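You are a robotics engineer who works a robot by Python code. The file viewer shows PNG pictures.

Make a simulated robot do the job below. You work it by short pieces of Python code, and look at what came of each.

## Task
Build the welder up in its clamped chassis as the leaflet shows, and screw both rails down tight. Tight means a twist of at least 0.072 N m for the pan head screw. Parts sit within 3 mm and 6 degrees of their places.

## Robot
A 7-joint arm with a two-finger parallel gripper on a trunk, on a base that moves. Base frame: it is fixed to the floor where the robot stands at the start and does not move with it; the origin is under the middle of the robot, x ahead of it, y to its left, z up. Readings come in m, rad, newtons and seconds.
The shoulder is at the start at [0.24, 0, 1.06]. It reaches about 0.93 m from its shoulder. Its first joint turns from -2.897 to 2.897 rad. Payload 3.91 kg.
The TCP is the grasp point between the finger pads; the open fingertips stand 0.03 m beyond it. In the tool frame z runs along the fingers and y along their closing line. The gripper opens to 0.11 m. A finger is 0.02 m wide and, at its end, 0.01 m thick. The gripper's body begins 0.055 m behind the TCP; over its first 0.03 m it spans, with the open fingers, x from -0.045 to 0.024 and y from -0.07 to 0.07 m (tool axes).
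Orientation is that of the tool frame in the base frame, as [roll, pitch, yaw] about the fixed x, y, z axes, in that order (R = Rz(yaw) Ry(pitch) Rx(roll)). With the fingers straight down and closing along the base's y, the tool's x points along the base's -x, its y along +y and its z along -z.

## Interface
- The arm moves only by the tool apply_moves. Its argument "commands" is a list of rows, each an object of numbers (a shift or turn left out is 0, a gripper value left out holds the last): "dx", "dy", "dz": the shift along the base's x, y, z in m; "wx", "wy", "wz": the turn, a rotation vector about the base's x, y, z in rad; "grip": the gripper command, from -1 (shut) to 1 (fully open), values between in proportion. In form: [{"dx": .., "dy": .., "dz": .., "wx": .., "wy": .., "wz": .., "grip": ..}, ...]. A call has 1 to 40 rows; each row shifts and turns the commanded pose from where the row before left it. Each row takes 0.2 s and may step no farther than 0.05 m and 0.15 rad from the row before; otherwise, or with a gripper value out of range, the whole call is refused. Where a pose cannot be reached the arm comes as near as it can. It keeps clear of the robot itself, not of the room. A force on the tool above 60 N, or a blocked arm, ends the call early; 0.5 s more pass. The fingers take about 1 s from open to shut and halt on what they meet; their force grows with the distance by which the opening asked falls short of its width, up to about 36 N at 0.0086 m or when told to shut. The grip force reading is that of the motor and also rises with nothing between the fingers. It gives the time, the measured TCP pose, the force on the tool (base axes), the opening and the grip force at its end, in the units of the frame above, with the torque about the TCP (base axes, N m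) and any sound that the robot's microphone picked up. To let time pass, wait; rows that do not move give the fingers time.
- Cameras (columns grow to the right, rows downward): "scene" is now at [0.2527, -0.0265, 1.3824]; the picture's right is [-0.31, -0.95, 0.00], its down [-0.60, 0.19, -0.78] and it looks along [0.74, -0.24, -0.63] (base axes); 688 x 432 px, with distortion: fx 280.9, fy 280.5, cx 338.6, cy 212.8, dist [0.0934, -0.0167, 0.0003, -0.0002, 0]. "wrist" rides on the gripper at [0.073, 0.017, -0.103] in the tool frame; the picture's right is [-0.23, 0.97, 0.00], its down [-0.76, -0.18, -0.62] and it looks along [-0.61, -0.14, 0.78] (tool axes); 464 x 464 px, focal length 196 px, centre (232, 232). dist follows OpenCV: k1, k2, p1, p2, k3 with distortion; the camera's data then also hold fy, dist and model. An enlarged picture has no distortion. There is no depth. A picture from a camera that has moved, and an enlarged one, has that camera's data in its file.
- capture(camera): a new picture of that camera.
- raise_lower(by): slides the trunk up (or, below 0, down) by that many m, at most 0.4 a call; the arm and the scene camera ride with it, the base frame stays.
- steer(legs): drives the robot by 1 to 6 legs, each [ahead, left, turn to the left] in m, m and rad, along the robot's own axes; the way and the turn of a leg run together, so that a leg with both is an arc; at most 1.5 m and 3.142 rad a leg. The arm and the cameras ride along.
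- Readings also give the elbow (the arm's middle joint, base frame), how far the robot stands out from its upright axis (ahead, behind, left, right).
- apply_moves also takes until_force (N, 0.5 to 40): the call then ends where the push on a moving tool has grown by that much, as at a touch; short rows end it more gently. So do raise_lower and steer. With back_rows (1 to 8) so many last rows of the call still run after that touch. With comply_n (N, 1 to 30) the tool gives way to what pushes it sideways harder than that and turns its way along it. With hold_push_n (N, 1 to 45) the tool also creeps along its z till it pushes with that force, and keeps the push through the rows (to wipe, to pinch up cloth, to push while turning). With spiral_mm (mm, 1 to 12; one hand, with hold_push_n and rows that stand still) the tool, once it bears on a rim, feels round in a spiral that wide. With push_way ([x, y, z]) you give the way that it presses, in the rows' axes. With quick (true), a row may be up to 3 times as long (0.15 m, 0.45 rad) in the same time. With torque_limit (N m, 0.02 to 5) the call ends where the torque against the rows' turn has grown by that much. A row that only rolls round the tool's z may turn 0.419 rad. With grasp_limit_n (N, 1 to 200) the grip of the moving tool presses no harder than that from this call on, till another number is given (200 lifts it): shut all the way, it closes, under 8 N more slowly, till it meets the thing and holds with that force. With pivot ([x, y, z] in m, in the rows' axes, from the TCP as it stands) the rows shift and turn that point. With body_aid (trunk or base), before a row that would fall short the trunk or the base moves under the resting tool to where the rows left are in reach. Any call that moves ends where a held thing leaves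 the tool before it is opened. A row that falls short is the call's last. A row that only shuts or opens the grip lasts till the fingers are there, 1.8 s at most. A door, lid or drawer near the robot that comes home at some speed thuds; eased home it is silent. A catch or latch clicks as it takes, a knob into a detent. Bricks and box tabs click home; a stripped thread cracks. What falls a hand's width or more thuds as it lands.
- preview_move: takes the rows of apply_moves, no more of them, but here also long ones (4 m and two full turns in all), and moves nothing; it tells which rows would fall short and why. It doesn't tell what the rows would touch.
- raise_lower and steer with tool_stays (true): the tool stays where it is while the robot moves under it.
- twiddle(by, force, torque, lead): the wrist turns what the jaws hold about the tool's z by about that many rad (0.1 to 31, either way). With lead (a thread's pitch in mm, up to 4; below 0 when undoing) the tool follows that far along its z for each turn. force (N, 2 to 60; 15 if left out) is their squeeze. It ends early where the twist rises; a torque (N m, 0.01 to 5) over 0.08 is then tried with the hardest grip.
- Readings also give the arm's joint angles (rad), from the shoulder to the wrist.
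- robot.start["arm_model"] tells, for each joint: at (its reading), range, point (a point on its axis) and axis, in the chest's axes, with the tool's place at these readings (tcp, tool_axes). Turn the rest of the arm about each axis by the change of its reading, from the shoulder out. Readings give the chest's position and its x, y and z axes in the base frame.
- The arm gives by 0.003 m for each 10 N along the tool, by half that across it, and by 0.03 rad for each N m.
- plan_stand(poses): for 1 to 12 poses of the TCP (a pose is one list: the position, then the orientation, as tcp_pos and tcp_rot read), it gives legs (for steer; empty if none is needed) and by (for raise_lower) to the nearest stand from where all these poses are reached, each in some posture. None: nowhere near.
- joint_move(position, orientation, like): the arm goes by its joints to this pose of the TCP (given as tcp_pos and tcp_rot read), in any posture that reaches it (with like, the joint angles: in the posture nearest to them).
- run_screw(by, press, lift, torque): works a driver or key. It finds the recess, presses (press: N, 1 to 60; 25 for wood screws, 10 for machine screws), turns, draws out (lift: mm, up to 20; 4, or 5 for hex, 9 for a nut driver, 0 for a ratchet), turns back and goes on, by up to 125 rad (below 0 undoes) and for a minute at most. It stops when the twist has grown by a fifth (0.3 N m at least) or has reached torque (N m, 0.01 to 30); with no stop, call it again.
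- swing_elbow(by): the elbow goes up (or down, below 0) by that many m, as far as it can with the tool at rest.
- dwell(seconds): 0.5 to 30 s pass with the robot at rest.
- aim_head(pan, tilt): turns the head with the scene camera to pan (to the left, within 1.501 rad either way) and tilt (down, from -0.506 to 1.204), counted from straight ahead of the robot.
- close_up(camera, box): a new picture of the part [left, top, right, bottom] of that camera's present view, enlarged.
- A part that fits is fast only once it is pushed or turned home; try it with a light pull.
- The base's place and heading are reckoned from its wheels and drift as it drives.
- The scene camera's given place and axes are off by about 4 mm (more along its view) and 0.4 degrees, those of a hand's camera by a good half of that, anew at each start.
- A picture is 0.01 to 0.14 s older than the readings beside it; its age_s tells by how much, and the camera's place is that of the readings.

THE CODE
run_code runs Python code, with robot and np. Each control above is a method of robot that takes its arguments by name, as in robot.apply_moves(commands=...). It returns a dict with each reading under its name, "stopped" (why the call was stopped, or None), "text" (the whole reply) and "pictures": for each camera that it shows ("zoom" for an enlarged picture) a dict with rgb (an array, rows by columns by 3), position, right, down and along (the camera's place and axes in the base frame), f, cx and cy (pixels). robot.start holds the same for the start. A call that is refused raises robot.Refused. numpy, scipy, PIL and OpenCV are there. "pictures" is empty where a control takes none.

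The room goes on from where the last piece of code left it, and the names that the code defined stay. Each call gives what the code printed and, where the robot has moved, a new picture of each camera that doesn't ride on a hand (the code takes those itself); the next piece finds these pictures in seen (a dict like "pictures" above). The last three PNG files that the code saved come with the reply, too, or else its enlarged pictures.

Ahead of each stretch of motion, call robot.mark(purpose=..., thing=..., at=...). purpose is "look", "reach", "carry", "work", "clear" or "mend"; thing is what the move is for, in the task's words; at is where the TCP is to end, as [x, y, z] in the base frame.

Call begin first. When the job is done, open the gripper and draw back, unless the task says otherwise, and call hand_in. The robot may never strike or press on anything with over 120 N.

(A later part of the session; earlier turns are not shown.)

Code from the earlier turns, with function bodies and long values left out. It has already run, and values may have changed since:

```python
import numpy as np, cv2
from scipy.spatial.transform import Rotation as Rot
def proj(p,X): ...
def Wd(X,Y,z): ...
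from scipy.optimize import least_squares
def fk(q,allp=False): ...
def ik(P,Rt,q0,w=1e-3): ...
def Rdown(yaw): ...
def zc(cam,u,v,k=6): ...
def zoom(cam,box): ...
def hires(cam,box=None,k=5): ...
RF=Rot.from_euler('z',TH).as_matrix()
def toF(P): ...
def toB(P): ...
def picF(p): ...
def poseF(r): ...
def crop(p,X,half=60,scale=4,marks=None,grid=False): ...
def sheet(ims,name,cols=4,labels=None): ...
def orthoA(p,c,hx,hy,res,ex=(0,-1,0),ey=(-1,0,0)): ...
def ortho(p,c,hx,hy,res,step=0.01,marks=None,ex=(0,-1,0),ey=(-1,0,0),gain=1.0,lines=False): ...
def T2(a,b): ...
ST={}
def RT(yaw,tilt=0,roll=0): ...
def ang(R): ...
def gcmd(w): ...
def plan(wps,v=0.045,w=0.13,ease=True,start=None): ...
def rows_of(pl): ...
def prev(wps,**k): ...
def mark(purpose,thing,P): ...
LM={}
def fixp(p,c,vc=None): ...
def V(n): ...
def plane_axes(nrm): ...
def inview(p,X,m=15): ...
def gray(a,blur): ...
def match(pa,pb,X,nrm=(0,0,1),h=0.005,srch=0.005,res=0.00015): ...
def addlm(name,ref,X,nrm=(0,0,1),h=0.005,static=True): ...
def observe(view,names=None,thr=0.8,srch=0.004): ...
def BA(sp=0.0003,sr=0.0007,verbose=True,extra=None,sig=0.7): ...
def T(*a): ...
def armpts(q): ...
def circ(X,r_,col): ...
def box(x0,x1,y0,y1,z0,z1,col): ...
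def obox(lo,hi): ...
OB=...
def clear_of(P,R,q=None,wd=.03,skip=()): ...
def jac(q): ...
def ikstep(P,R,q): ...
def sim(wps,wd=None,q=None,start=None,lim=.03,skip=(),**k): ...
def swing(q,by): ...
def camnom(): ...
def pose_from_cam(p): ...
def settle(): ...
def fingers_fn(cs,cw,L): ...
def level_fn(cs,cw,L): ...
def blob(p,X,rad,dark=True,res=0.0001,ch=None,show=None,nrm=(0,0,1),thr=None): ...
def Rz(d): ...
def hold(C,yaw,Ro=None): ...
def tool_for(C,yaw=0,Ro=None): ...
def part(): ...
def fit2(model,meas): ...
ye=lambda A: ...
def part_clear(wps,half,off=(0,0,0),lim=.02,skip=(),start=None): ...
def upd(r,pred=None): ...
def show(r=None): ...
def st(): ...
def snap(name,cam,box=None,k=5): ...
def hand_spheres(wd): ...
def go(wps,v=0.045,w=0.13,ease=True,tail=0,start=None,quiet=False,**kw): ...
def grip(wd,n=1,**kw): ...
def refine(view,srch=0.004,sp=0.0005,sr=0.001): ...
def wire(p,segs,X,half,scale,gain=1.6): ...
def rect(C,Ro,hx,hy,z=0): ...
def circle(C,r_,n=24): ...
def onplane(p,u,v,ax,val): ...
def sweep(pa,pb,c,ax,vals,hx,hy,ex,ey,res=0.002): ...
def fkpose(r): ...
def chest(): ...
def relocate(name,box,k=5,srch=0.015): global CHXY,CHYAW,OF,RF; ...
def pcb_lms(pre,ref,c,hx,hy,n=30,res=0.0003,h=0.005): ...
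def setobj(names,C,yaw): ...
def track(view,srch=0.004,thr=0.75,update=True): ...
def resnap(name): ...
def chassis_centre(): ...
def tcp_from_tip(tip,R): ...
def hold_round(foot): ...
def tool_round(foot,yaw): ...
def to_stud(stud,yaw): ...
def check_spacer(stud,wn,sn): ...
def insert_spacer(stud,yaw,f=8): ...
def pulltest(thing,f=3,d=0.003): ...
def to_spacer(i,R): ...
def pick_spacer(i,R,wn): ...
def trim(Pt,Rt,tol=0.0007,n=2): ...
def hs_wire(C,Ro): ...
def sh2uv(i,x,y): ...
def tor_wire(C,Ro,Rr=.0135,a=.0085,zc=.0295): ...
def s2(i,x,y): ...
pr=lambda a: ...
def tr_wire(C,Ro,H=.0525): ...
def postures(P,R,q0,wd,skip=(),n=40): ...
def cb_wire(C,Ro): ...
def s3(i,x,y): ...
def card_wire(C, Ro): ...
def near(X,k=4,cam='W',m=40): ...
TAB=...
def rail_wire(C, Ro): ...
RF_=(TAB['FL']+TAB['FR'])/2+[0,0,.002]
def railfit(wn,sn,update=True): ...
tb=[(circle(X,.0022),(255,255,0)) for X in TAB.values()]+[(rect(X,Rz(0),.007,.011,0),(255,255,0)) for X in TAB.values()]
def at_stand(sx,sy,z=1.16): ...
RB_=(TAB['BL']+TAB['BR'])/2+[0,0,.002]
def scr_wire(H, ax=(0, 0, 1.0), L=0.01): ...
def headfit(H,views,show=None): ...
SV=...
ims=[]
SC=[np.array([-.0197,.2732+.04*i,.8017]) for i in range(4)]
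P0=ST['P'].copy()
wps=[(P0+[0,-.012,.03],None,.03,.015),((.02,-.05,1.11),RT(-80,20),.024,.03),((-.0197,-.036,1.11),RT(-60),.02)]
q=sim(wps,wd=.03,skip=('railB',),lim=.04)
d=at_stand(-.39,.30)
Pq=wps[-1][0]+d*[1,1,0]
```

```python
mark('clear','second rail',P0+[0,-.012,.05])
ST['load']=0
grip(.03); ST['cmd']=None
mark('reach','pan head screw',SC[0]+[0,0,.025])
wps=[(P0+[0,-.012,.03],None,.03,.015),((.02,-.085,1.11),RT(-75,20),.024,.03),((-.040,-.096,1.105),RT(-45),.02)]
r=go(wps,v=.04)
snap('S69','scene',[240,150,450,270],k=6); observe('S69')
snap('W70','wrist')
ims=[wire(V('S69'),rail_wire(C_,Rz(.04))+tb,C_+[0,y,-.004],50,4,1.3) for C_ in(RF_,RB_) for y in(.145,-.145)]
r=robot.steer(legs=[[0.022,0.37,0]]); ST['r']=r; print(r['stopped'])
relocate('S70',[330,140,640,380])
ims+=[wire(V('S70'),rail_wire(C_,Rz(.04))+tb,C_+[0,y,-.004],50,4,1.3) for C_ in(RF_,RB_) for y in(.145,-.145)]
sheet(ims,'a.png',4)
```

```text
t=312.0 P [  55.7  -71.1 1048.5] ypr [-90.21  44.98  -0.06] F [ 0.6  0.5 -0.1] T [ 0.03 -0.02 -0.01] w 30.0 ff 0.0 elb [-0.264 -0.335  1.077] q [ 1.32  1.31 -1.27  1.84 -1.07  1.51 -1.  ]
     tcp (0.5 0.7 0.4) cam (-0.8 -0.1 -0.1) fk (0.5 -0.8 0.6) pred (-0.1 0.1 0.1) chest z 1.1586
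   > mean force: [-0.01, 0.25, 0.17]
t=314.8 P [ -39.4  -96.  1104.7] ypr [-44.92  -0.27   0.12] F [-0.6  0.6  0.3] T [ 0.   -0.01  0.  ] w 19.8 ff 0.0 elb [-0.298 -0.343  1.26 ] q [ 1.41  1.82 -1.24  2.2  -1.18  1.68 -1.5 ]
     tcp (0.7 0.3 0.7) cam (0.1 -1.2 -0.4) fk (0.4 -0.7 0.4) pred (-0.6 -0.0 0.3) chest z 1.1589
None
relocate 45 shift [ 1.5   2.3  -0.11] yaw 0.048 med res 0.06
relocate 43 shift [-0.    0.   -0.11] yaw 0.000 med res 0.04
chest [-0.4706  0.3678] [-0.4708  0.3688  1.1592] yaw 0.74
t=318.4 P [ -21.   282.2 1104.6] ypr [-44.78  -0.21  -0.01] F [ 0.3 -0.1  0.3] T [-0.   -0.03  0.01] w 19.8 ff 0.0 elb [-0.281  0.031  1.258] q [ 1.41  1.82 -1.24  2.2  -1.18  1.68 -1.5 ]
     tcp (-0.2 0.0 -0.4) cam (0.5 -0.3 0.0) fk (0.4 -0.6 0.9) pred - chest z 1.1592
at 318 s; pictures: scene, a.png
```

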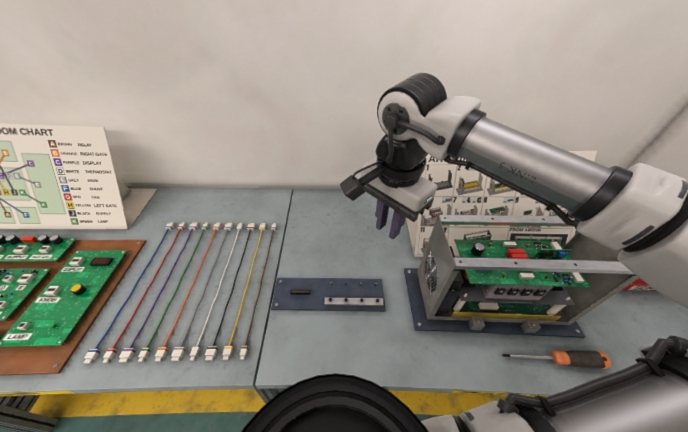

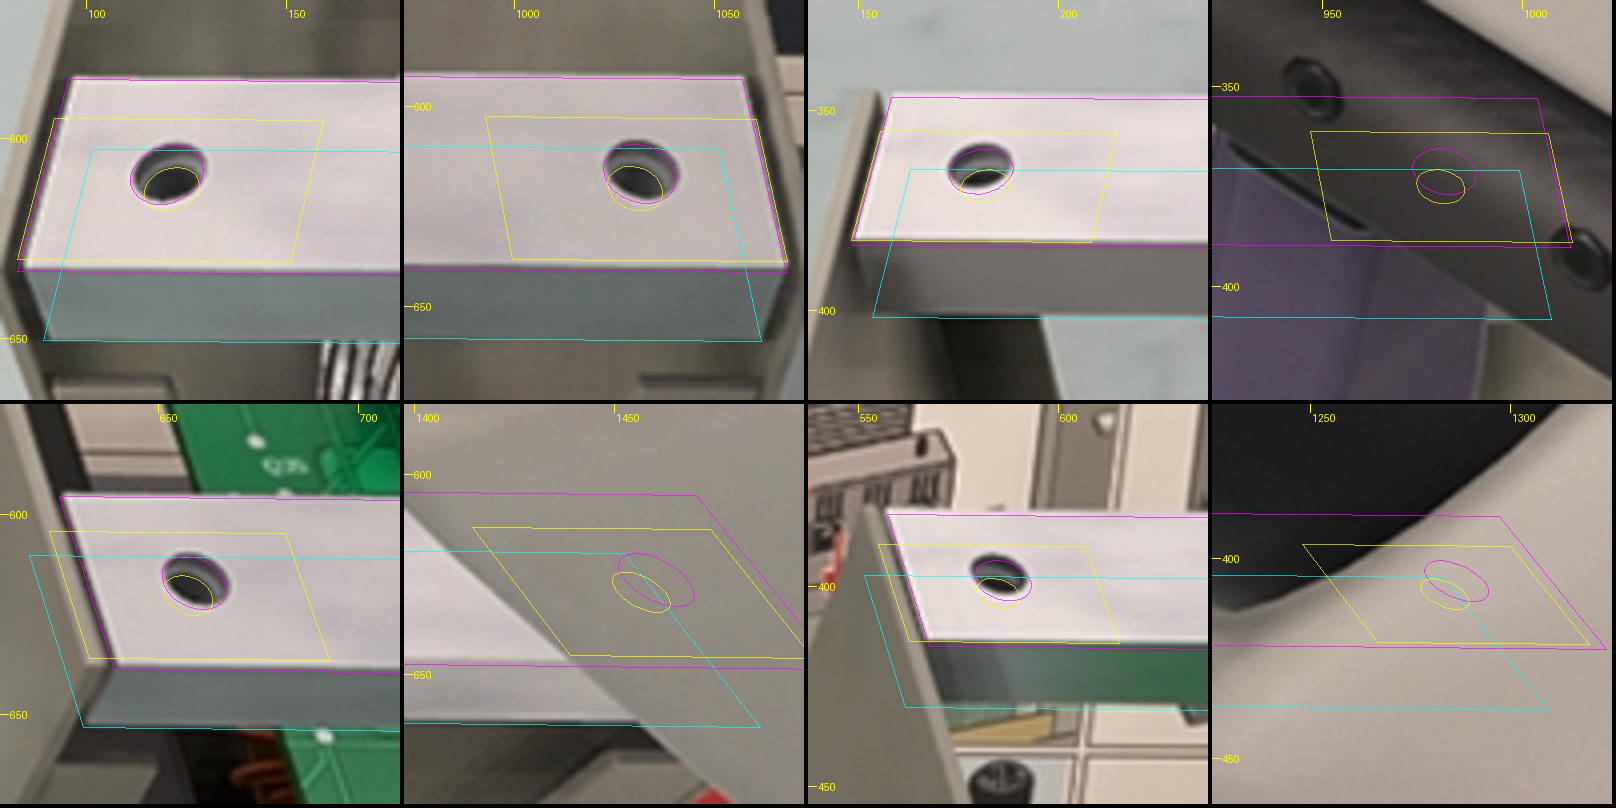

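```python
HR=.0044;HH=.0038
def scr_wire(H,ax=(0,0,1.),L=.010):
    ax=np.array(ax,float);ex,ey=plane_axes(ax);t=np.linspace(0,2*np.pi,40)[:,None];cr=lambda d,r:H-ax*d+r*(np.cos(t)*ex+np.sin(t)*ey)
    return [(cr(0,.0036),(255,0,255)),(cr(.0009,HR),(0,255,255)),(cr(HH,HR),(0,255,255)),(cr(HH+L,.0025),(0,255,0))]
def headfit(H,views,sz=1e-5,cut=.6):
    ph=np.radians(np.arange(0,360,10));H=np.array(H,float);z0=H[2]
    t=np.linspace(0,2*np.pi,72)[:,None];pts=np.vstack([np.c_[r*np.cos(t),r*np.sin(t),0*t-d] for r,d in((.0036,0),(HR,.0009),(HR,HH))])
    for it in range(3):
        data=[]
        for n in views:
            p=V(n);uv=proj(p,H+pts);u0,v0=(uv.min(0)-40).astype(int);u0=max(u0,0);v0=max(v0,0);G=gray(np.ascontiguousarray(p['rgb'][v0:int(uv[:,1].max())+40,u0:int(uv[:,0].max())+40]),0.6)
            s=np.ptp(uv[:,0])/8.8; dn=proj(p,H-[0,0,.004])-proj(p,H);dn/=np.linalg.norm(dn)
            for a in ph:
                d=np.array([np.cos(a),np.sin(a)])
                if d@dn>cut: continue
                k=np.argmax(uv@d);ts=np.linspace(-1,1,61)*s*(1.8 if it==0 else .8);L=uv[k]+ts[:,None]*d-[u0,v0]
                pr_=cv2.remap(G,L[None,:,0].astype(np.float32),L[None,:,1].astype(np.float32),cv2.INTER_LINEAR)[0];gr=np.gradient(pr_);j=np.argmax(gr)
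                if gr[j]>.7 and 2<j<58: data.append((p,d,uv[k]@d+ts[j],s))
        f=lambda e:np.r_[[((proj(p,H+e*1e-3+pts)@d).max()-m)/s for p,d,m,s in data],(H[2]+e[2]*1e-3-z0)/sz*.1]
        sol=least_squares(f,np.zeros(3),loss='cauchy',f_scale=.15);H=H+sol.x*1e-3
    return H,np.median(abs(sol.fun)),len(data)
def scrpic(n,H,ax=(0,0,1.),L=.0052,half=.013,px=400,gain=1.8,extra=[]):
    p=V(n);h=int(half*p['f']/((H-p['position'])@p['along']));return wire(p,scr_wire(H,ax,L)+extra,H-np.array(ax)*.004,h,px/h,gain)
i=0;Rg=RT(-45);Pg=SC[i]+[0,0,.0251]
wps=[((Pg[0],Pg[1]+.003,.96),Rg,None,.03),(Pg+[0,0,.018],Rg)]
sim(wps+[(Pg,Rg)],lim=.05,skip=('bar','bench'))
r=go(wps,v=.035,tail=2)
print({k:round(v*1e3) for k,v in clear_of(ST['P'],ST['R'],r['joint angles'],.02).items() if v<.05 and k[0]!='finger'})
snap('W71','wrist',[160,120,310,280],k=6)
H,e,k=headfit(SC[i],['W71']);print(np.round(H*1e3,2),e,k)
scrpic('W71',H,half=.025).save('a.png')
```

```text
sim: ikerr 0.0000 q [ 1.39  1.49 -1.91  2.21 -1.84  1.35 -1.47] elb [-0.268  0.025  1.119] | forearm-wallL 15@100%, forearm-railF 19@100%, forearm-tabFL 20@100%, forearm-flFL 27@100%
t=320.8 P [-20.2 272.8 845.2] ypr [-44.71  -0.22   0.03] F [ 1.1 -0.2 -0.2] T [-0.03 -0.01  0.  ] w 19.8 ff 0.1 elb [-0.268  0.025  1.131] q [ 1.39  1.53 -1.87  2.23 -1.8   1.36 -1.47]
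     tcp (0.2 -0.3 0.2) cam (-0.2 -0.4 0.5) fk (-0.2 -0.4 0.5) pred (0.5 0.4 -0.4) chest z 1.1592
   > mean force: [-0.28, 0.08, -0.4]
{('forearm', 'wallL'): 27, ('forearm', 'tabFL'): 32, ('forearm', 'flFL'): 41, ('forearm', 'railF'): 30}
[-18.97 273.11 801.7 ] 0.03212037420299549 25
at 321 s; pictures: scene, a.png
```

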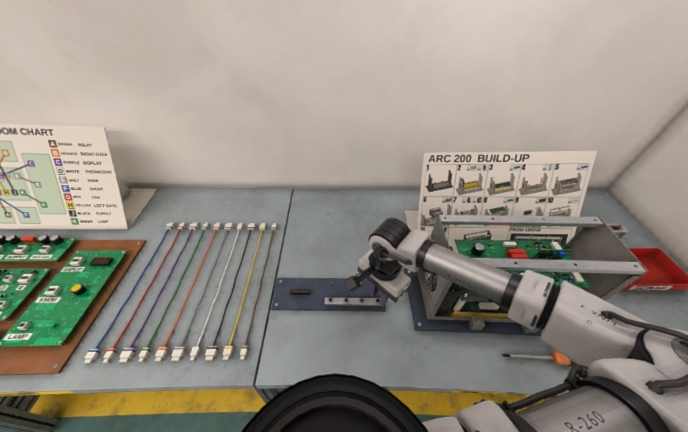

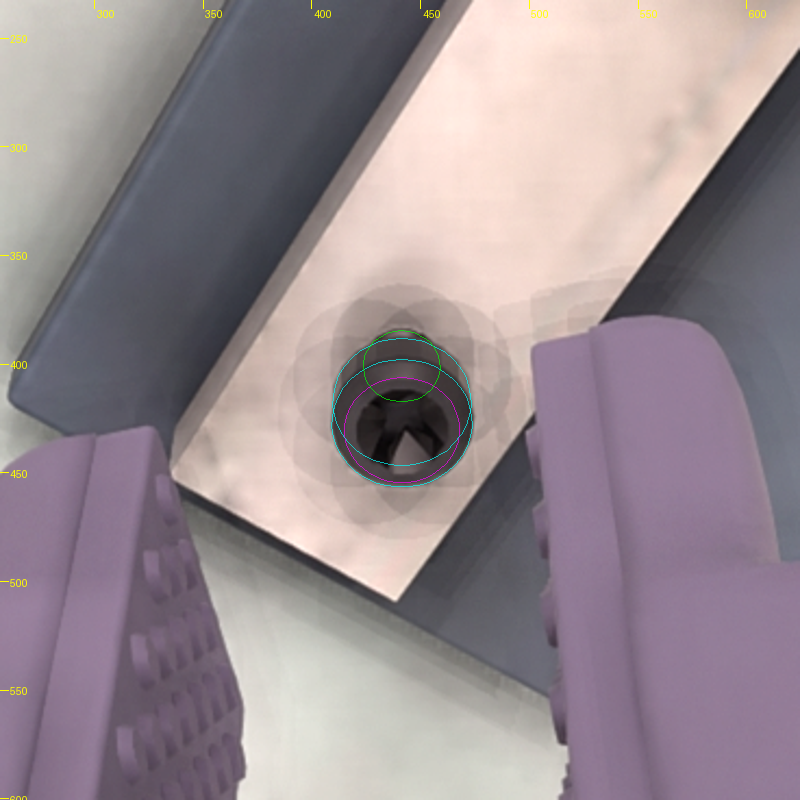

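```python
Pg=H+[0,0,.0251]
r=go([(Pg+[0,0,.009],Rg,.016,.003),(Pg,Rg,.016)],v=.006,tail=2)
snap('W72','wrist',[160,120,310,280],k=6)
H,e,k=headfit(H,['W72']);print(np.round(H*1e3,2),e,k,'in tool',np.round((H-ST['P'])@ST['R']*1e3,2))
scrpic('W72',H,half=.02).save('a.png')
```

```text
t=322.3 P [-19.  273.4 826.7] ypr [-45.28   0.21   0.04] F [-0.8 -0.2  0.1] T [-0.01 -0.01  0.04] w 16.1 ff 0.0 elb [-0.267  0.023  1.117] q [ 1.38  1.5  -1.9   2.21 -1.83  1.35 -1.47]
     tcp (-0.4 0.4 -0.2) cam (0.3 -0.4 0.7) fk (0.1 -0.3 0.3) pred (0.1 -0.2 0.2) chest z 1.1566
   > mean force: [-0.06, -0.07, -0.12]
[-19.83 273.77 801.7 ] 0.08004355274886824 24 in tool [ 0.77 -0.25 24.95]
at 322 s; pictures: scene, a.png
```

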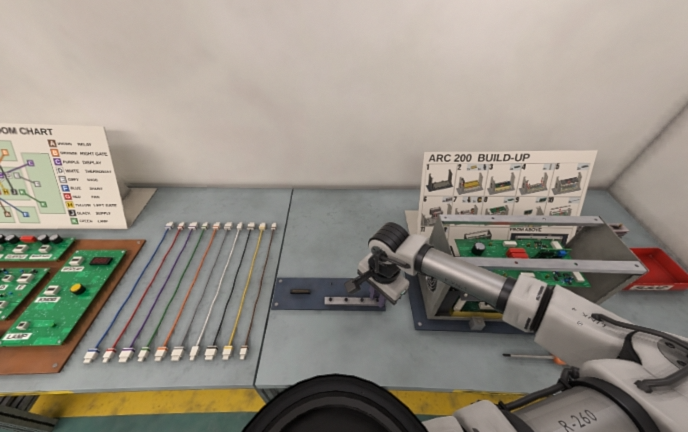

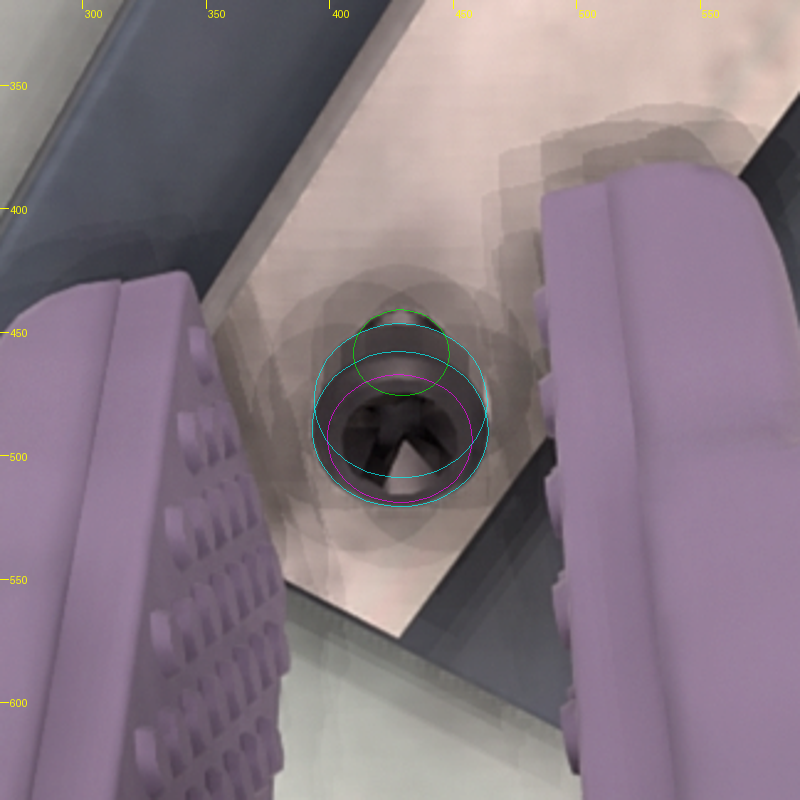

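```python
r=grip(0)
mark('carry','pan head screw',TAB['FL']+[0,0,.04])
ST['cmd']=None;P0=ST['P'].copy();oH=(H-P0)@ST['R']
r=go([(P0+[0,0,.02],None)],v=0.005,ease=False,until_force=8)
snap('W73','wrist',[160,120,310,280],k=6)
snap('S71','scene',[330,250,420,330],k=6)
H1=ST['P']+ST['R']@(oH*[1,0,1]);
sheet([scrpic('W73',H1,L=.010,half=.018),scrpic('S71',H1,L=.010,half=.03)],'a.png',2)
```

```text
t=323.1 P [-19.  273.4 826.6] ypr [-45.28   0.21   0.04] F [ 0.1 -0.2  0. ] T [ 0.04 -0.01  0.01] w 7.8 ff 35.9 elb [-0.267  0.023  1.117] q [ 1.38  1.5  -1.9   2.21 -1.83  1.35 -1.47]
     tcp (-0.3 0.3 -0.1) cam (0.3 -0.5 0.8) fk (0.1 -0.4 0.4) pred (0.0 -0.1 0.1) chest z 1.1566
   > mean force: [0.08, -0.08, 0.02]
t=324.4 P [-18.8 273.4 846.5] ypr [-45.28   0.23  -0.01] F [ 0.2  0.4 -0.6] T [-0.04 -0.   -0.01] w 7.8 ff 35.8 elb [-0.269  0.024  1.13 ] q [ 1.39  1.52 -1.86  2.23 -1.78  1.37 -1.47]
     tcp (0.2 0.2 0.2) cam (-0.2 -0.1 -0.1) fk (0.3 -0.9 -0.2) pred (-0.2 0.1 0.1) chest z 1.1566
at 324 s; pictures: scene, a.png
```

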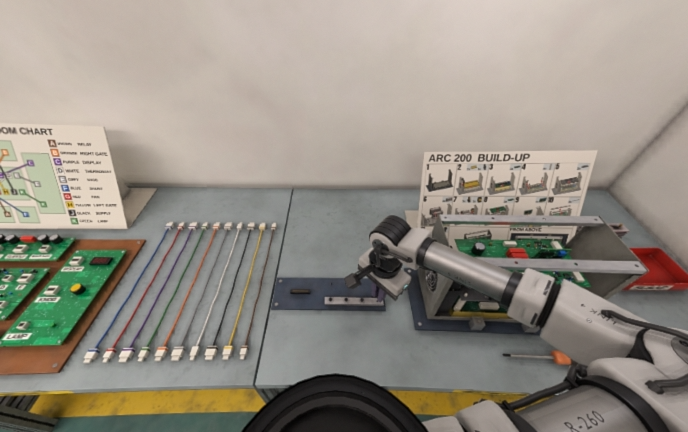

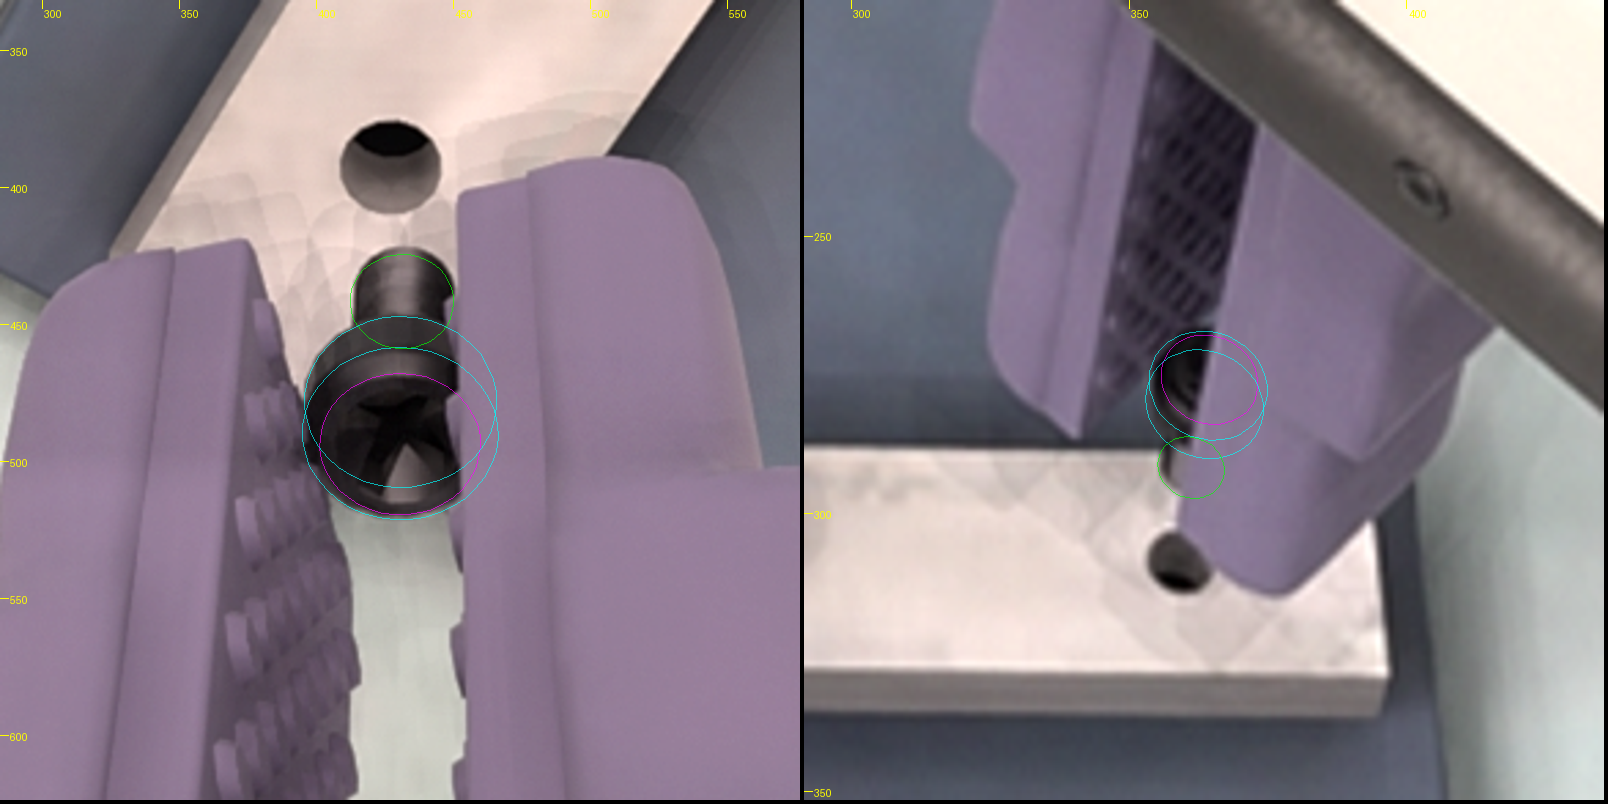

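```python
LS=.012
hold(H1,0,ST['R']@np.diag([1,-1,-1.]))   # head top, axis along the fingers
def tool_screw(Htop,yaw):
    R=RT(yaw);return np.array(Htop)-R@ST['oC'],R
def holefit(n,X,r=.0029,cut=2):
    """centre of a round hole's rim (dark inside) in the plane z=X[2]"""
    p=V(n);X=np.array(X,float);res=.00005
    for it in range(3):
        h=r*2;A_=gray(orthoA(p,X,h,h,res),1.5);c0=(A_.shape[0]-1)/2;pts=[]
        for a in np.radians(np.arange(0,360,6)):
            rr=np.linspace(r-(.0012 if it==0 else .0005),r+(.0016 if it==0 else .0005),61);d=np.array([np.cos(a),np.sin(a)])
            pr_=cv2.remap(A_,(c0+rr*d[0]/res)[None].astype(np.float32),(c0+rr*d[1]/res)[None].astype(np.float32),cv2.INTER_LINEAR)[0];g=abs(np.gradient(pr_))
            js=[j for j in range(2,59) if g[j]>=g[j-1] and g[j]>g[j+1] and g[j]>max(.25*g.max(),.15)]
            if js: pts.append(rr[js[-1]]*d)
        pts=np.array(pts)*1e3;f=lambda e:np.linalg.norm(pts-e,axis=1)-r*1e3
        sol=least_squares(f,np.zeros(2),loss='cauchy',f_scale=.2);sol=least_squares(f,sol.x,loss='cauchy',f_scale=.07);X=X+np.array([-sol.x[1],-sol.x[0],0])*1e-3
    return X,int((abs(sol.fun)<.15).sum())
key='FL';YW=5;T0=TAB[key]+[0,0,.002]
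Ph,Rh=tool_screw(T0+[0,0,HH+LS+.009],YW)
P0=ST['P'].copy()
wps=[((P0[0],P0[1],1.03),RT(-25),None,.05),((-.035,.22,1.115),RT(-5),None,.03),((Ph[0],Ph[1],1.115),Rh,None,.02),(Ph,Rh)]
q=sim(wps,lim=.04,skip=('bar',));part_clear(wps,np.array([.003,.003,.008]),(0,0,-.008),lim=.04);prev(wps)
r=go(wps,v=.035,tail=2);st()
snap('W74','wrist'); refine('W74'); st();C,Ro=part()
Xh,k=holefit('W74',T0);print(np.round(Xh*1e3,2),k)
snap('S72','scene',[420,220,500,290],k=6)
ex=[(circle(Xh,.0029),(255,255,0)),(circle(TAB[key],.0022),(255,128,0))]
sheet([scrpic('W74',C,Ro[:,2],L=.0107,half=.018,extra=ex),scrpic('S72',C,Ro[:,2],L=.0107,half=.03,extra=ex)],'a.png',2)
```

```text
sim: ikerr 0.0000 q [ 1.7   1.65 -1.26  2.14 -1.33  1.79 -2.73] elb [-0.378  0.01   1.196] | finger-wallL 19@100%, finger-railF 19@100%, finger-tabFL 22@100%, forearm-wallL 26@0%, forearm-railF 29@0%, forearm-tabFL 31@0%, finger-flFL 36@100%, finger-bench 36@0%, forearm-flFL 40@0%
part: railF 8.8@100%, tabFL 11.3@100%, wallL 11.4@100%, bar 13.1@0%, flFL 25.3@100%, bench 25.6@0%
11 rows: every row is in reach
t=327.5 P [ -54.6  145.2 1078. ] ypr [ 4.96 -0.07  0.09] F [-0.3 -0.1  0.4] T [-0.    0.04  0.  ] w 7.8 ff 36.1 elb [-0.382  0.014  1.214] q [ 1.72  1.7  -1.29  2.14 -1.31  1.74 -2.75]
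     tcp (-0.8 -1.6 0.1) cam (0.2 0.7 1.0) fk (0.0 -0.9 0.0) pred (0.7 0.2 -0.3) chest z 1.1597
   > mean force: [-0.27, 0.31, -0.52]
     part [ -55.31  145.13 1053.08] rot [   0.11   -0.13 -175.04]
scene [ 2.   -2.72 -3.44 -5.6  -0.46 -1.26] +- [0.28 0.39 0.3  0.47 0.36 0.33]
wrist [ 0.81  0.97  2.8   1.83 -3.21 -3.27] +- [0.09 0.17 0.24 0.34 0.35 0.34]
W74 9 med 0.11 >3px: 0 [ 0.18 -0.17  0.56 -0.37 -0.07  0.54]
tool now [ -54.5  145.1 1078.5] [ 4.99 -0.07  0.11]
     part [ -55.13  144.95 1053.64] rot [   0.12   -0.16 -175.01]
[ -54.31  145.32 1028.  ] 33
at 328 s; pictures: scene, a.png
```

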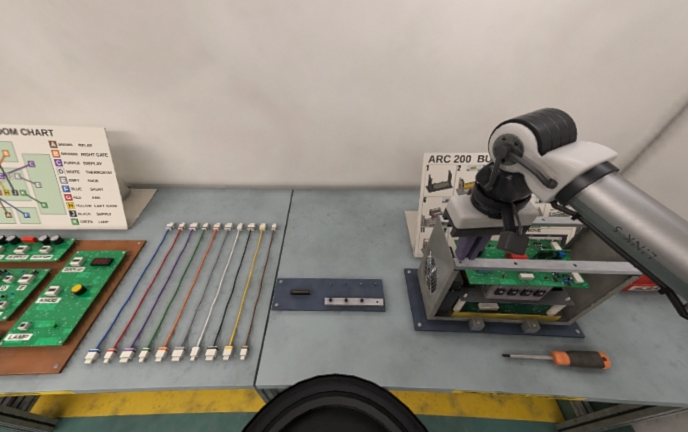

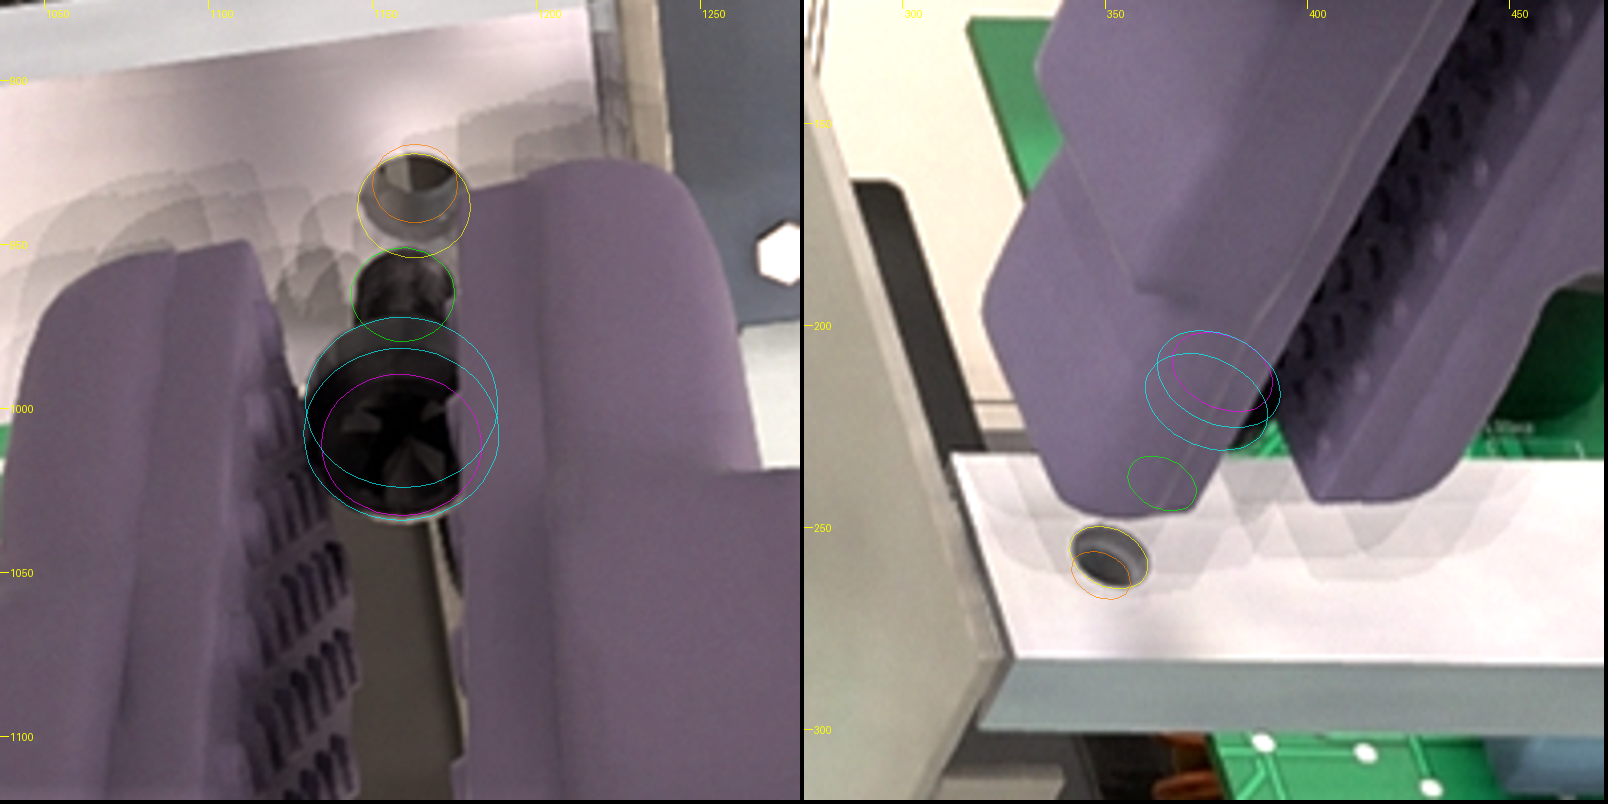

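```python
Xa=(Xh+T0)/2
P1,R1_=tool_screw(Xa+[0,0,HH+LS+.003],YW);Pe,_=tool_screw(Xa+[0,0,HH+LS-.008],YW)
r=go([(P1,R1_,None,.001),(Pe,R1_)],v=0.0018,ease=False,until_force=3.5); st()
snap('W75','wrist'); refine('W75'); st();C,Ro=part()
sheet([scrpic('W75',C,Ro[:,2],L=.0107,half=.018,extra=ex),scrpic('W75',C,Ro[:,2],L=.0107,half=.05,extra=ex)],'a.png',2)
```

```text
t=330.2 P [ -53.9  145.4 1061.1] ypr [ 4.99 -0.06  0.1 ] F [ 0.  -0.7 -0.1] T [-0.02  0.03  0.  ] w 7.8 ff 36.1 elb [-0.386  0.009  1.208] q [ 1.72  1.68 -1.32  2.16 -1.35  1.72 -2.74]
     tcp (-1.9 -0.5 0.4) cam (1.7 0.4 -1.0) fk (0.1 -0.7 0.1) pred - chest z 1.1597
   > stopped in row 10: the force on the tool changed by as much as was asked; the commanded pose now lies on the row's line, as far along as the tool got
     part [ -54.57  145.32 1036.23] rot [   0.09   -0.15 -175.01]
scene [ 2.02 -2.69 -3.44 -5.56 -0.48 -1.25] +- [0.27 0.39 0.3  0.47 0.36 0.33]
wrist [ 0.81  0.98  2.8   1.87 -3.22 -3.28] +- [0.08 0.17 0.24 0.34 0.34 0.34]
W75 8 med 0.18 >3px: 0 [ 0.    0.09  0.07 -0.28  0.34 -0.19]
tool now [ -53.9  145.5 1061.2] [ 4.98 -0.04  0.11]
     part [ -54.58  145.4  1036.3 ] rot [   0.06   -0.17 -175.02]
at 330 s; pictures: scene, a.png
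```

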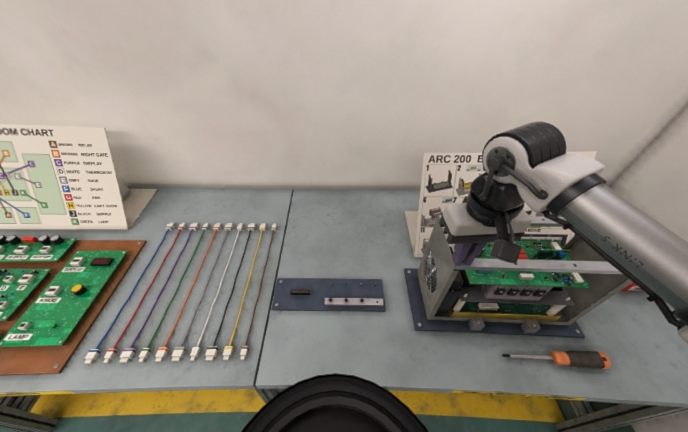

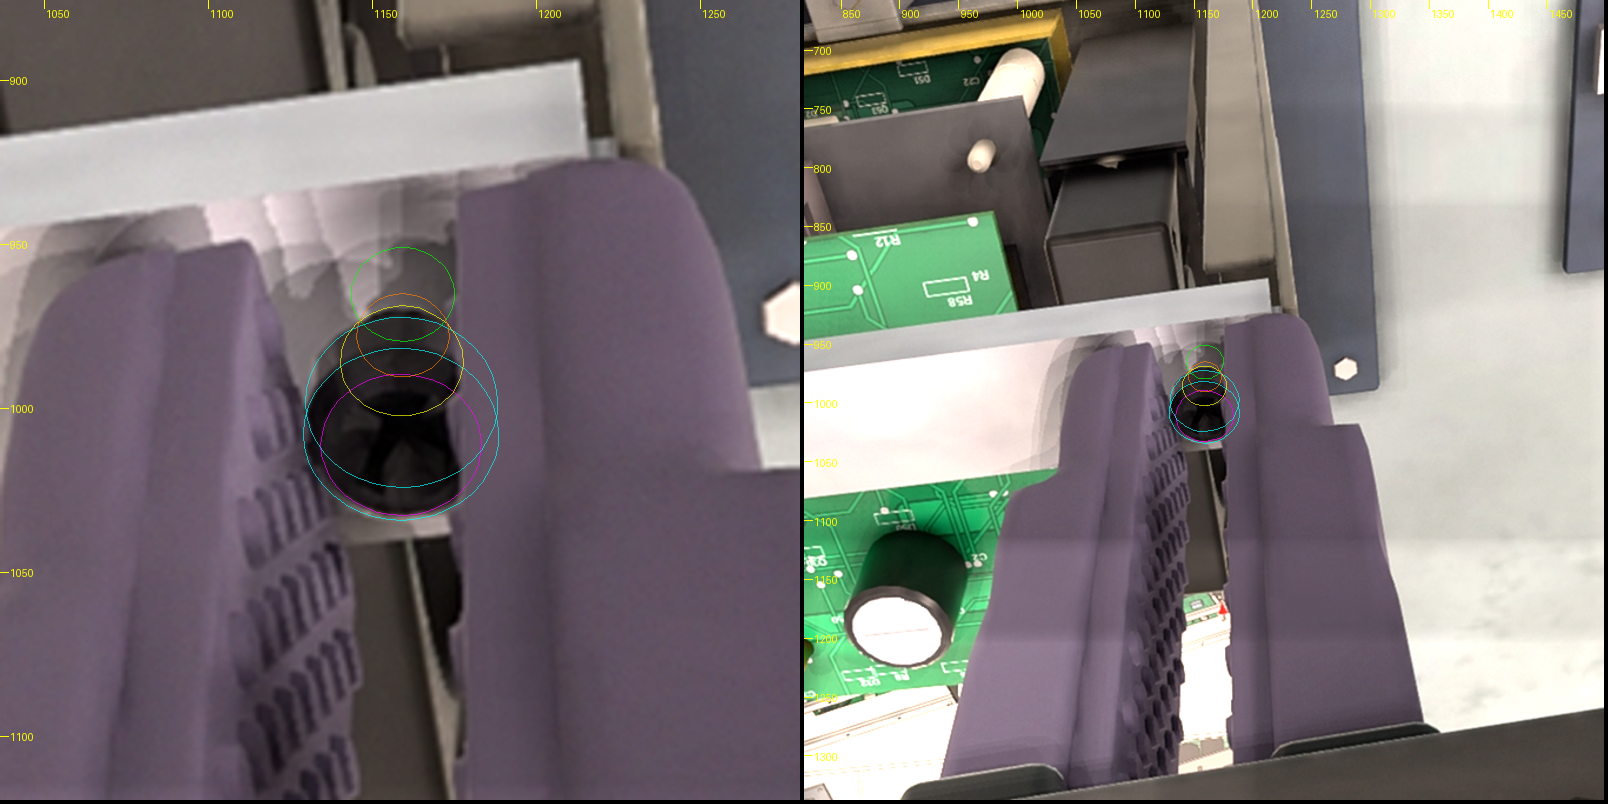

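```python
def roll(a,push=None,tl=None,piv=None,step=.41,**kw):
    n=int(np.ceil(abs(a)/step));ax=Rot.from_euler('xyz',ST['r']['tcp_rot']).as_matrix()[:,2];w_=ax*a/n
    if push: kw['hold_push_n']=push
    if tl: kw['torque_limit']=tl
    if piv is not None: kw['pivot']=[float(x) for x in RF@piv]
    r=robot.apply_moves(commands=[dict(wx=float(w_[0]),wy=float(w_[1]),wz=float(w_[2]))]*n,**kw);upd(r);ST['cmd']=None;show(r);return r
mark('work','pan head screw',ST['P']+[0,0,-.002])
pv=C-ST['P'];pv=pv-ST['R'][:,2]*(pv@ST['R'][:,2]);print(pv)
r=roll(5.3,push=3,tl=.15,piv=pv);st()
snap('W76','wrist'); refine('W76'); st();C,Ro=part()
snap('S73','scene',[420,220,500,290],k=6)
sheet([scrpic('W76',C,Ro[:,2],L=.0107,half=.018,extra=ex,gain=2.5),scrpic('S73',C,Ro[:,2],L=.0107,half=.03,extra=ex)],'a.png',2)
```

```text
[-0.0007 -0.0001 -0.    ]
t=333.6 P [ -54.3  145.5 1060.5] ypr [61.26  0.08  0.15] F [-0.5 -0.7  2.8] T [-0.01  0.01  0.02] w 7.8 ff 35.4 elb [-0.396  0.041  1.306] q [ 1.77  1.99 -1.48  2.16 -1.18  1.41  2.46]
     tcp (0.8 0.0 0.0) cam (-0.9 0.8 0.0) fk (0.1 -0.9 -0.4) pred - chest z 1.1592
     part [ -54.57  144.87 1035.62] rot [   0.01   -0.2  -118.74]
scene [ 2.   -2.65 -3.44 -5.48 -0.45 -1.31] +- [0.27 0.39 0.3  0.46 0.35 0.33]
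wrist [ 0.8   0.96  2.8   1.79 -3.13 -3.19] +- [0.08 0.17 0.23 0.32 0.33 0.33]
W76 18 med 0.24 >3px: 0 [-0.32  0.24 -0.18  1.03  0.59 -0.9 ]
tool now [ -54.6  145.8 1060.3] [61.2   0.05  0.09]
     part [ -54.91  145.13 1035.45] rot [   0.01   -0.12 -118.8 ]
at 334 s; pictures: scene, a.png
```

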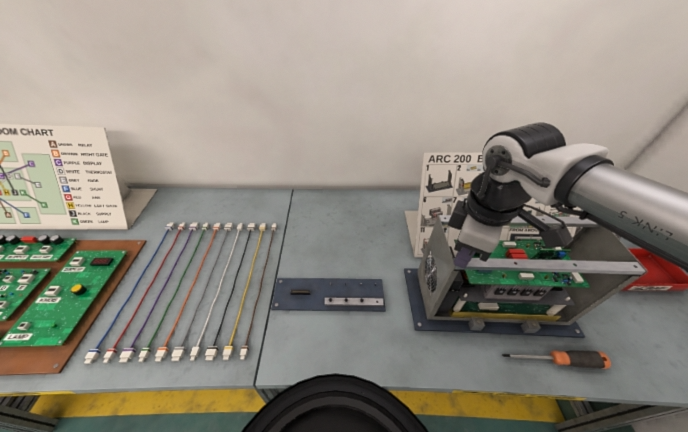

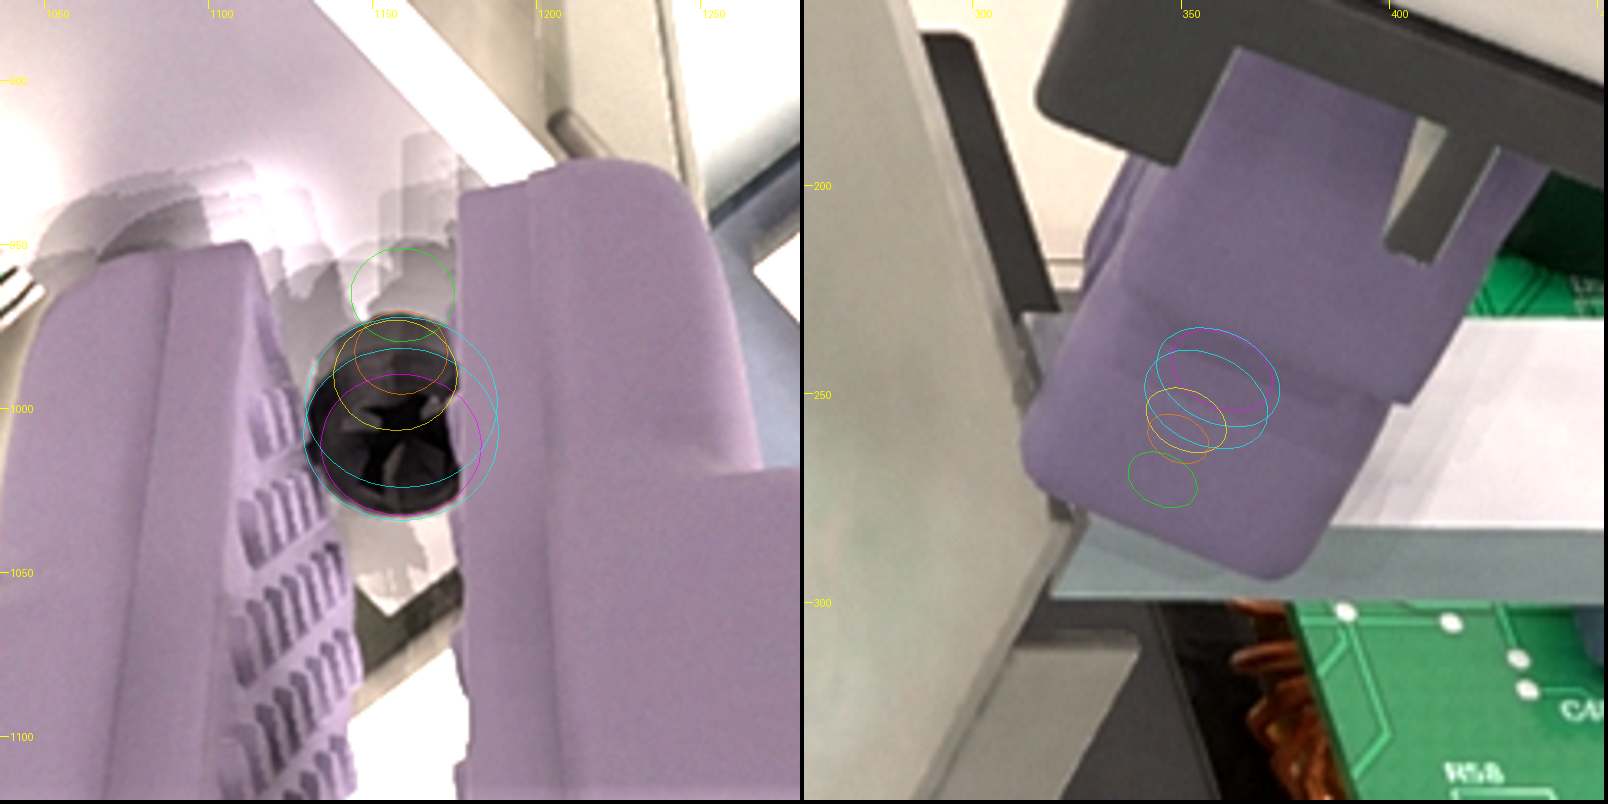

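```python
ims=[];lab=[]
for n in('S70','S64','S69','W68','W74','W63'): ims.append(ortho(V(n),(-.056,.153,1.028),.012,.014,.00004,step=.002,gain=1.5));lab.append(n)
sheet(ims,'a.png',3,lab)
print([np.round(V(n)['position'],3) for n in lab])
```

```text
[array([-0.36 ,  0.367,  1.475]), array([-0.261, -0.171,  1.475]), array([-0.378, -0.01 ,  1.475]), array([ 0.073, -0.093,  1.187]), array([-0.127,  0.156,  1.18 ]), array([0.236, 0.095, 1.237])]
at 334 s; pictures: a.png
```

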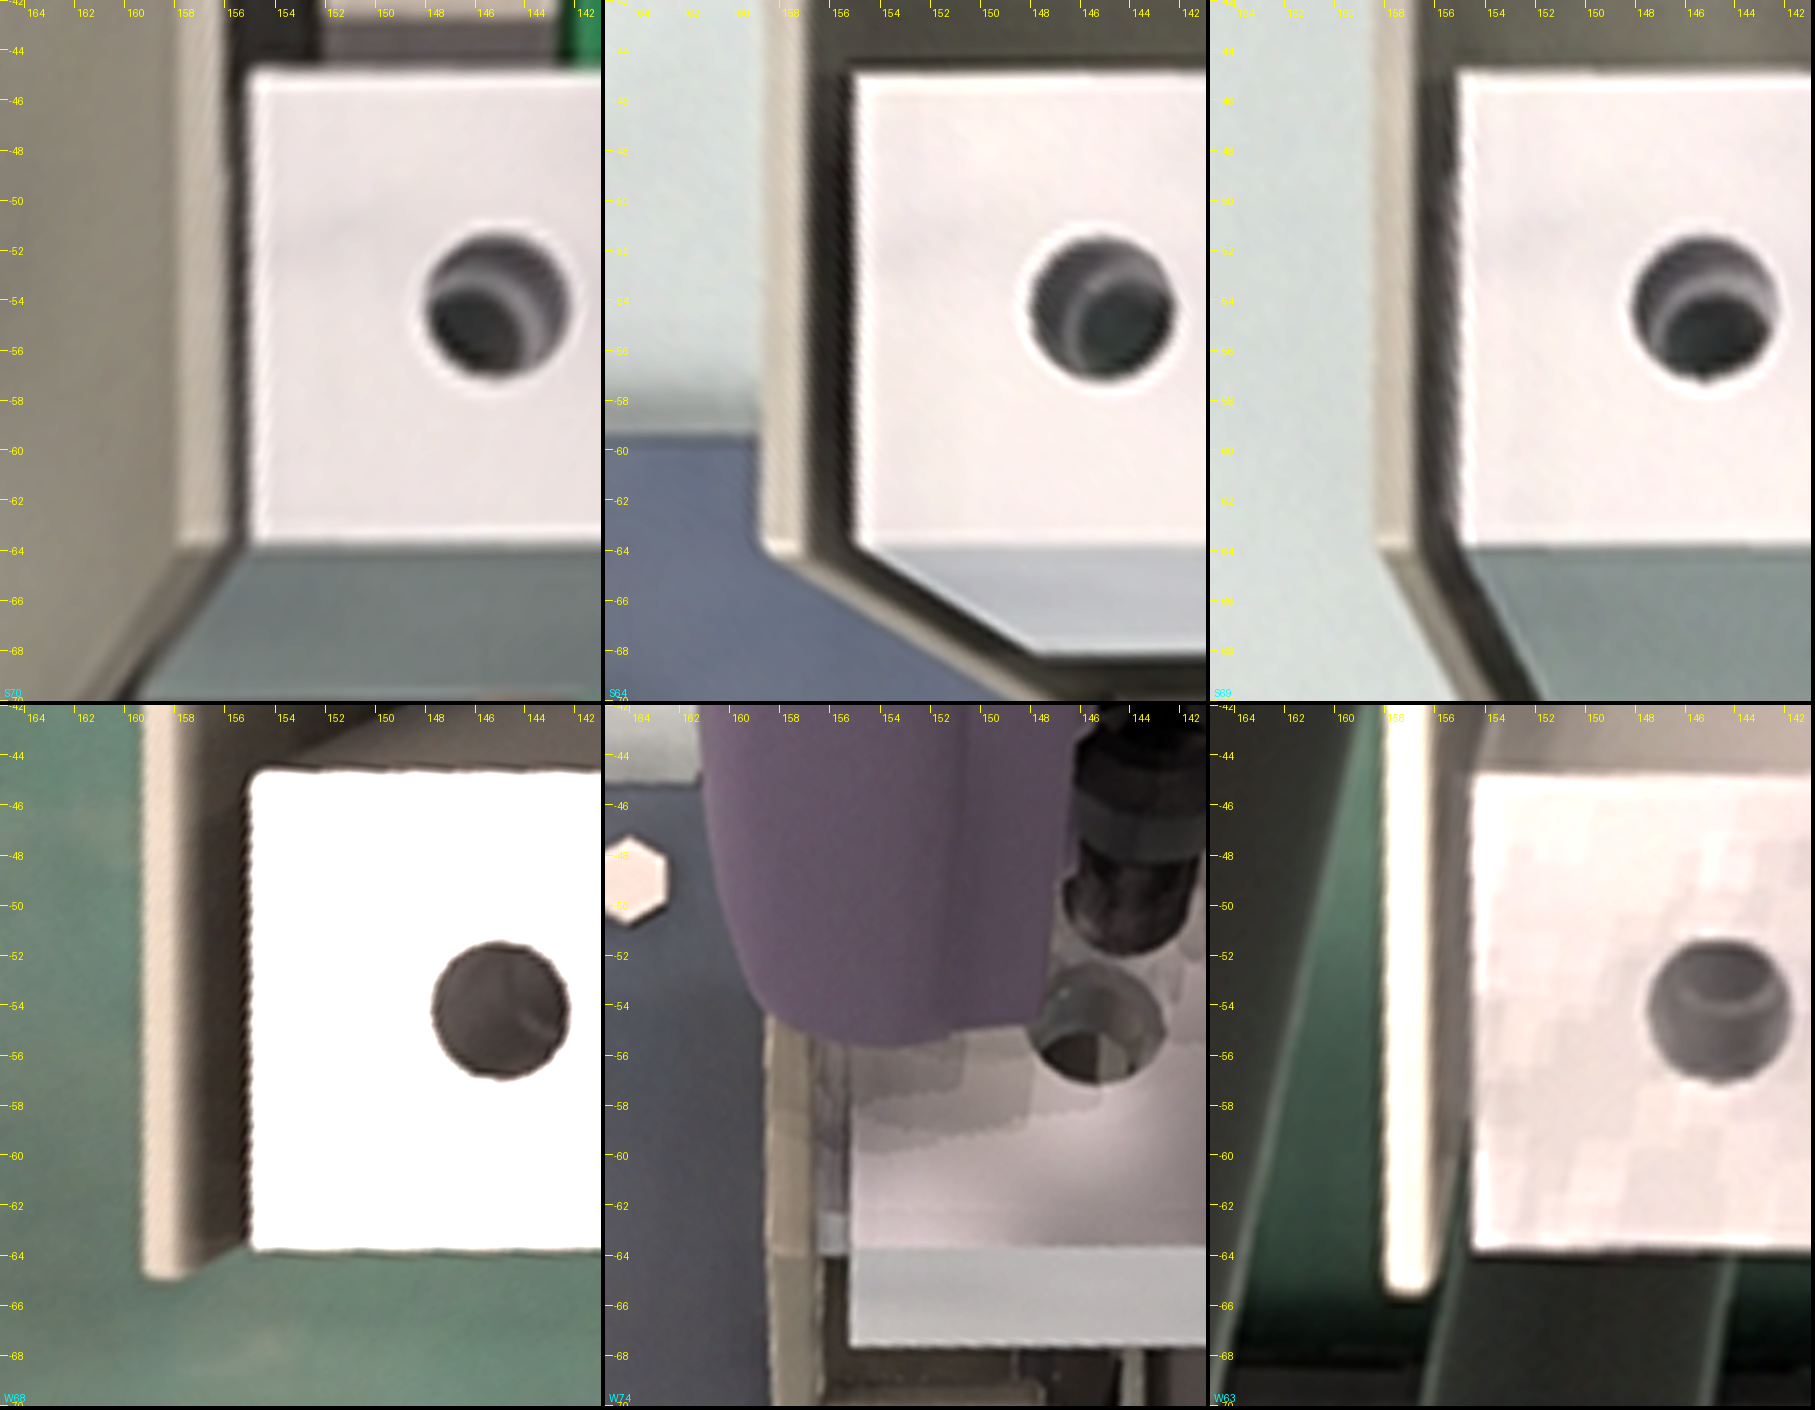

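```python
def tw(by,**kw):
    r=robot.twiddle(by=by,**kw);upd(r);ST['cmd']=None;show(r);return r
r=tw(15,force=15,torque=0.12,lead=0.05)
snap('W77','wrist'); refine('W77')
snap('S74','scene',[420,220,500,290],k=6)
Hs=TAB['FL']+[0,0,.002+HH+.0018]
sheet([scrpic('W77',Hs,L=.0018,half=.018,extra=ex,gain=2.5),scrpic('S74',Hs,L=.0018,half=.03,extra=ex)],'a.png',2)
```

```text
t=389.4 P [ -55.1  145.5 1059.6] ypr [101.03  -0.22   0.37] F [-0.   0.1 -0.4] T [ 0.01 -0.01 -0.01] w 15.9 ff 0.0 elb [-0.399  0.027  1.277] q [ 1.76  1.89 -1.44  2.16 -1.23  1.5   1.8 ]
     tcp (0.0 -1.2 -0.3) cam (-0.1 0.6 0.6) fk (0.6 -0.8 -0.1) pred - chest z 1.1599
   > mean force: [0.05, -0.24, -0.14]
   > fingers rolled: 14.992
   > strokes: 6
scene [ 1.96 -2.64 -3.45 -5.46 -0.43 -1.31] +- [0.27 0.39 0.3  0.46 0.35 0.33]
wrist [ 0.8   0.94  2.78  1.76 -3.13 -3.16] +- [0.08 0.17 0.23 0.31 0.33 0.33]
W77 5 med 0.17 >3px: 1 [ 0.04 -0.32 -0.15 -0.    0.15 -0.42]
tool now [ -55.1  145.2 1059.4] [101.    -0.22   0.36]
at 389 s; pictures: scene, a.png
```

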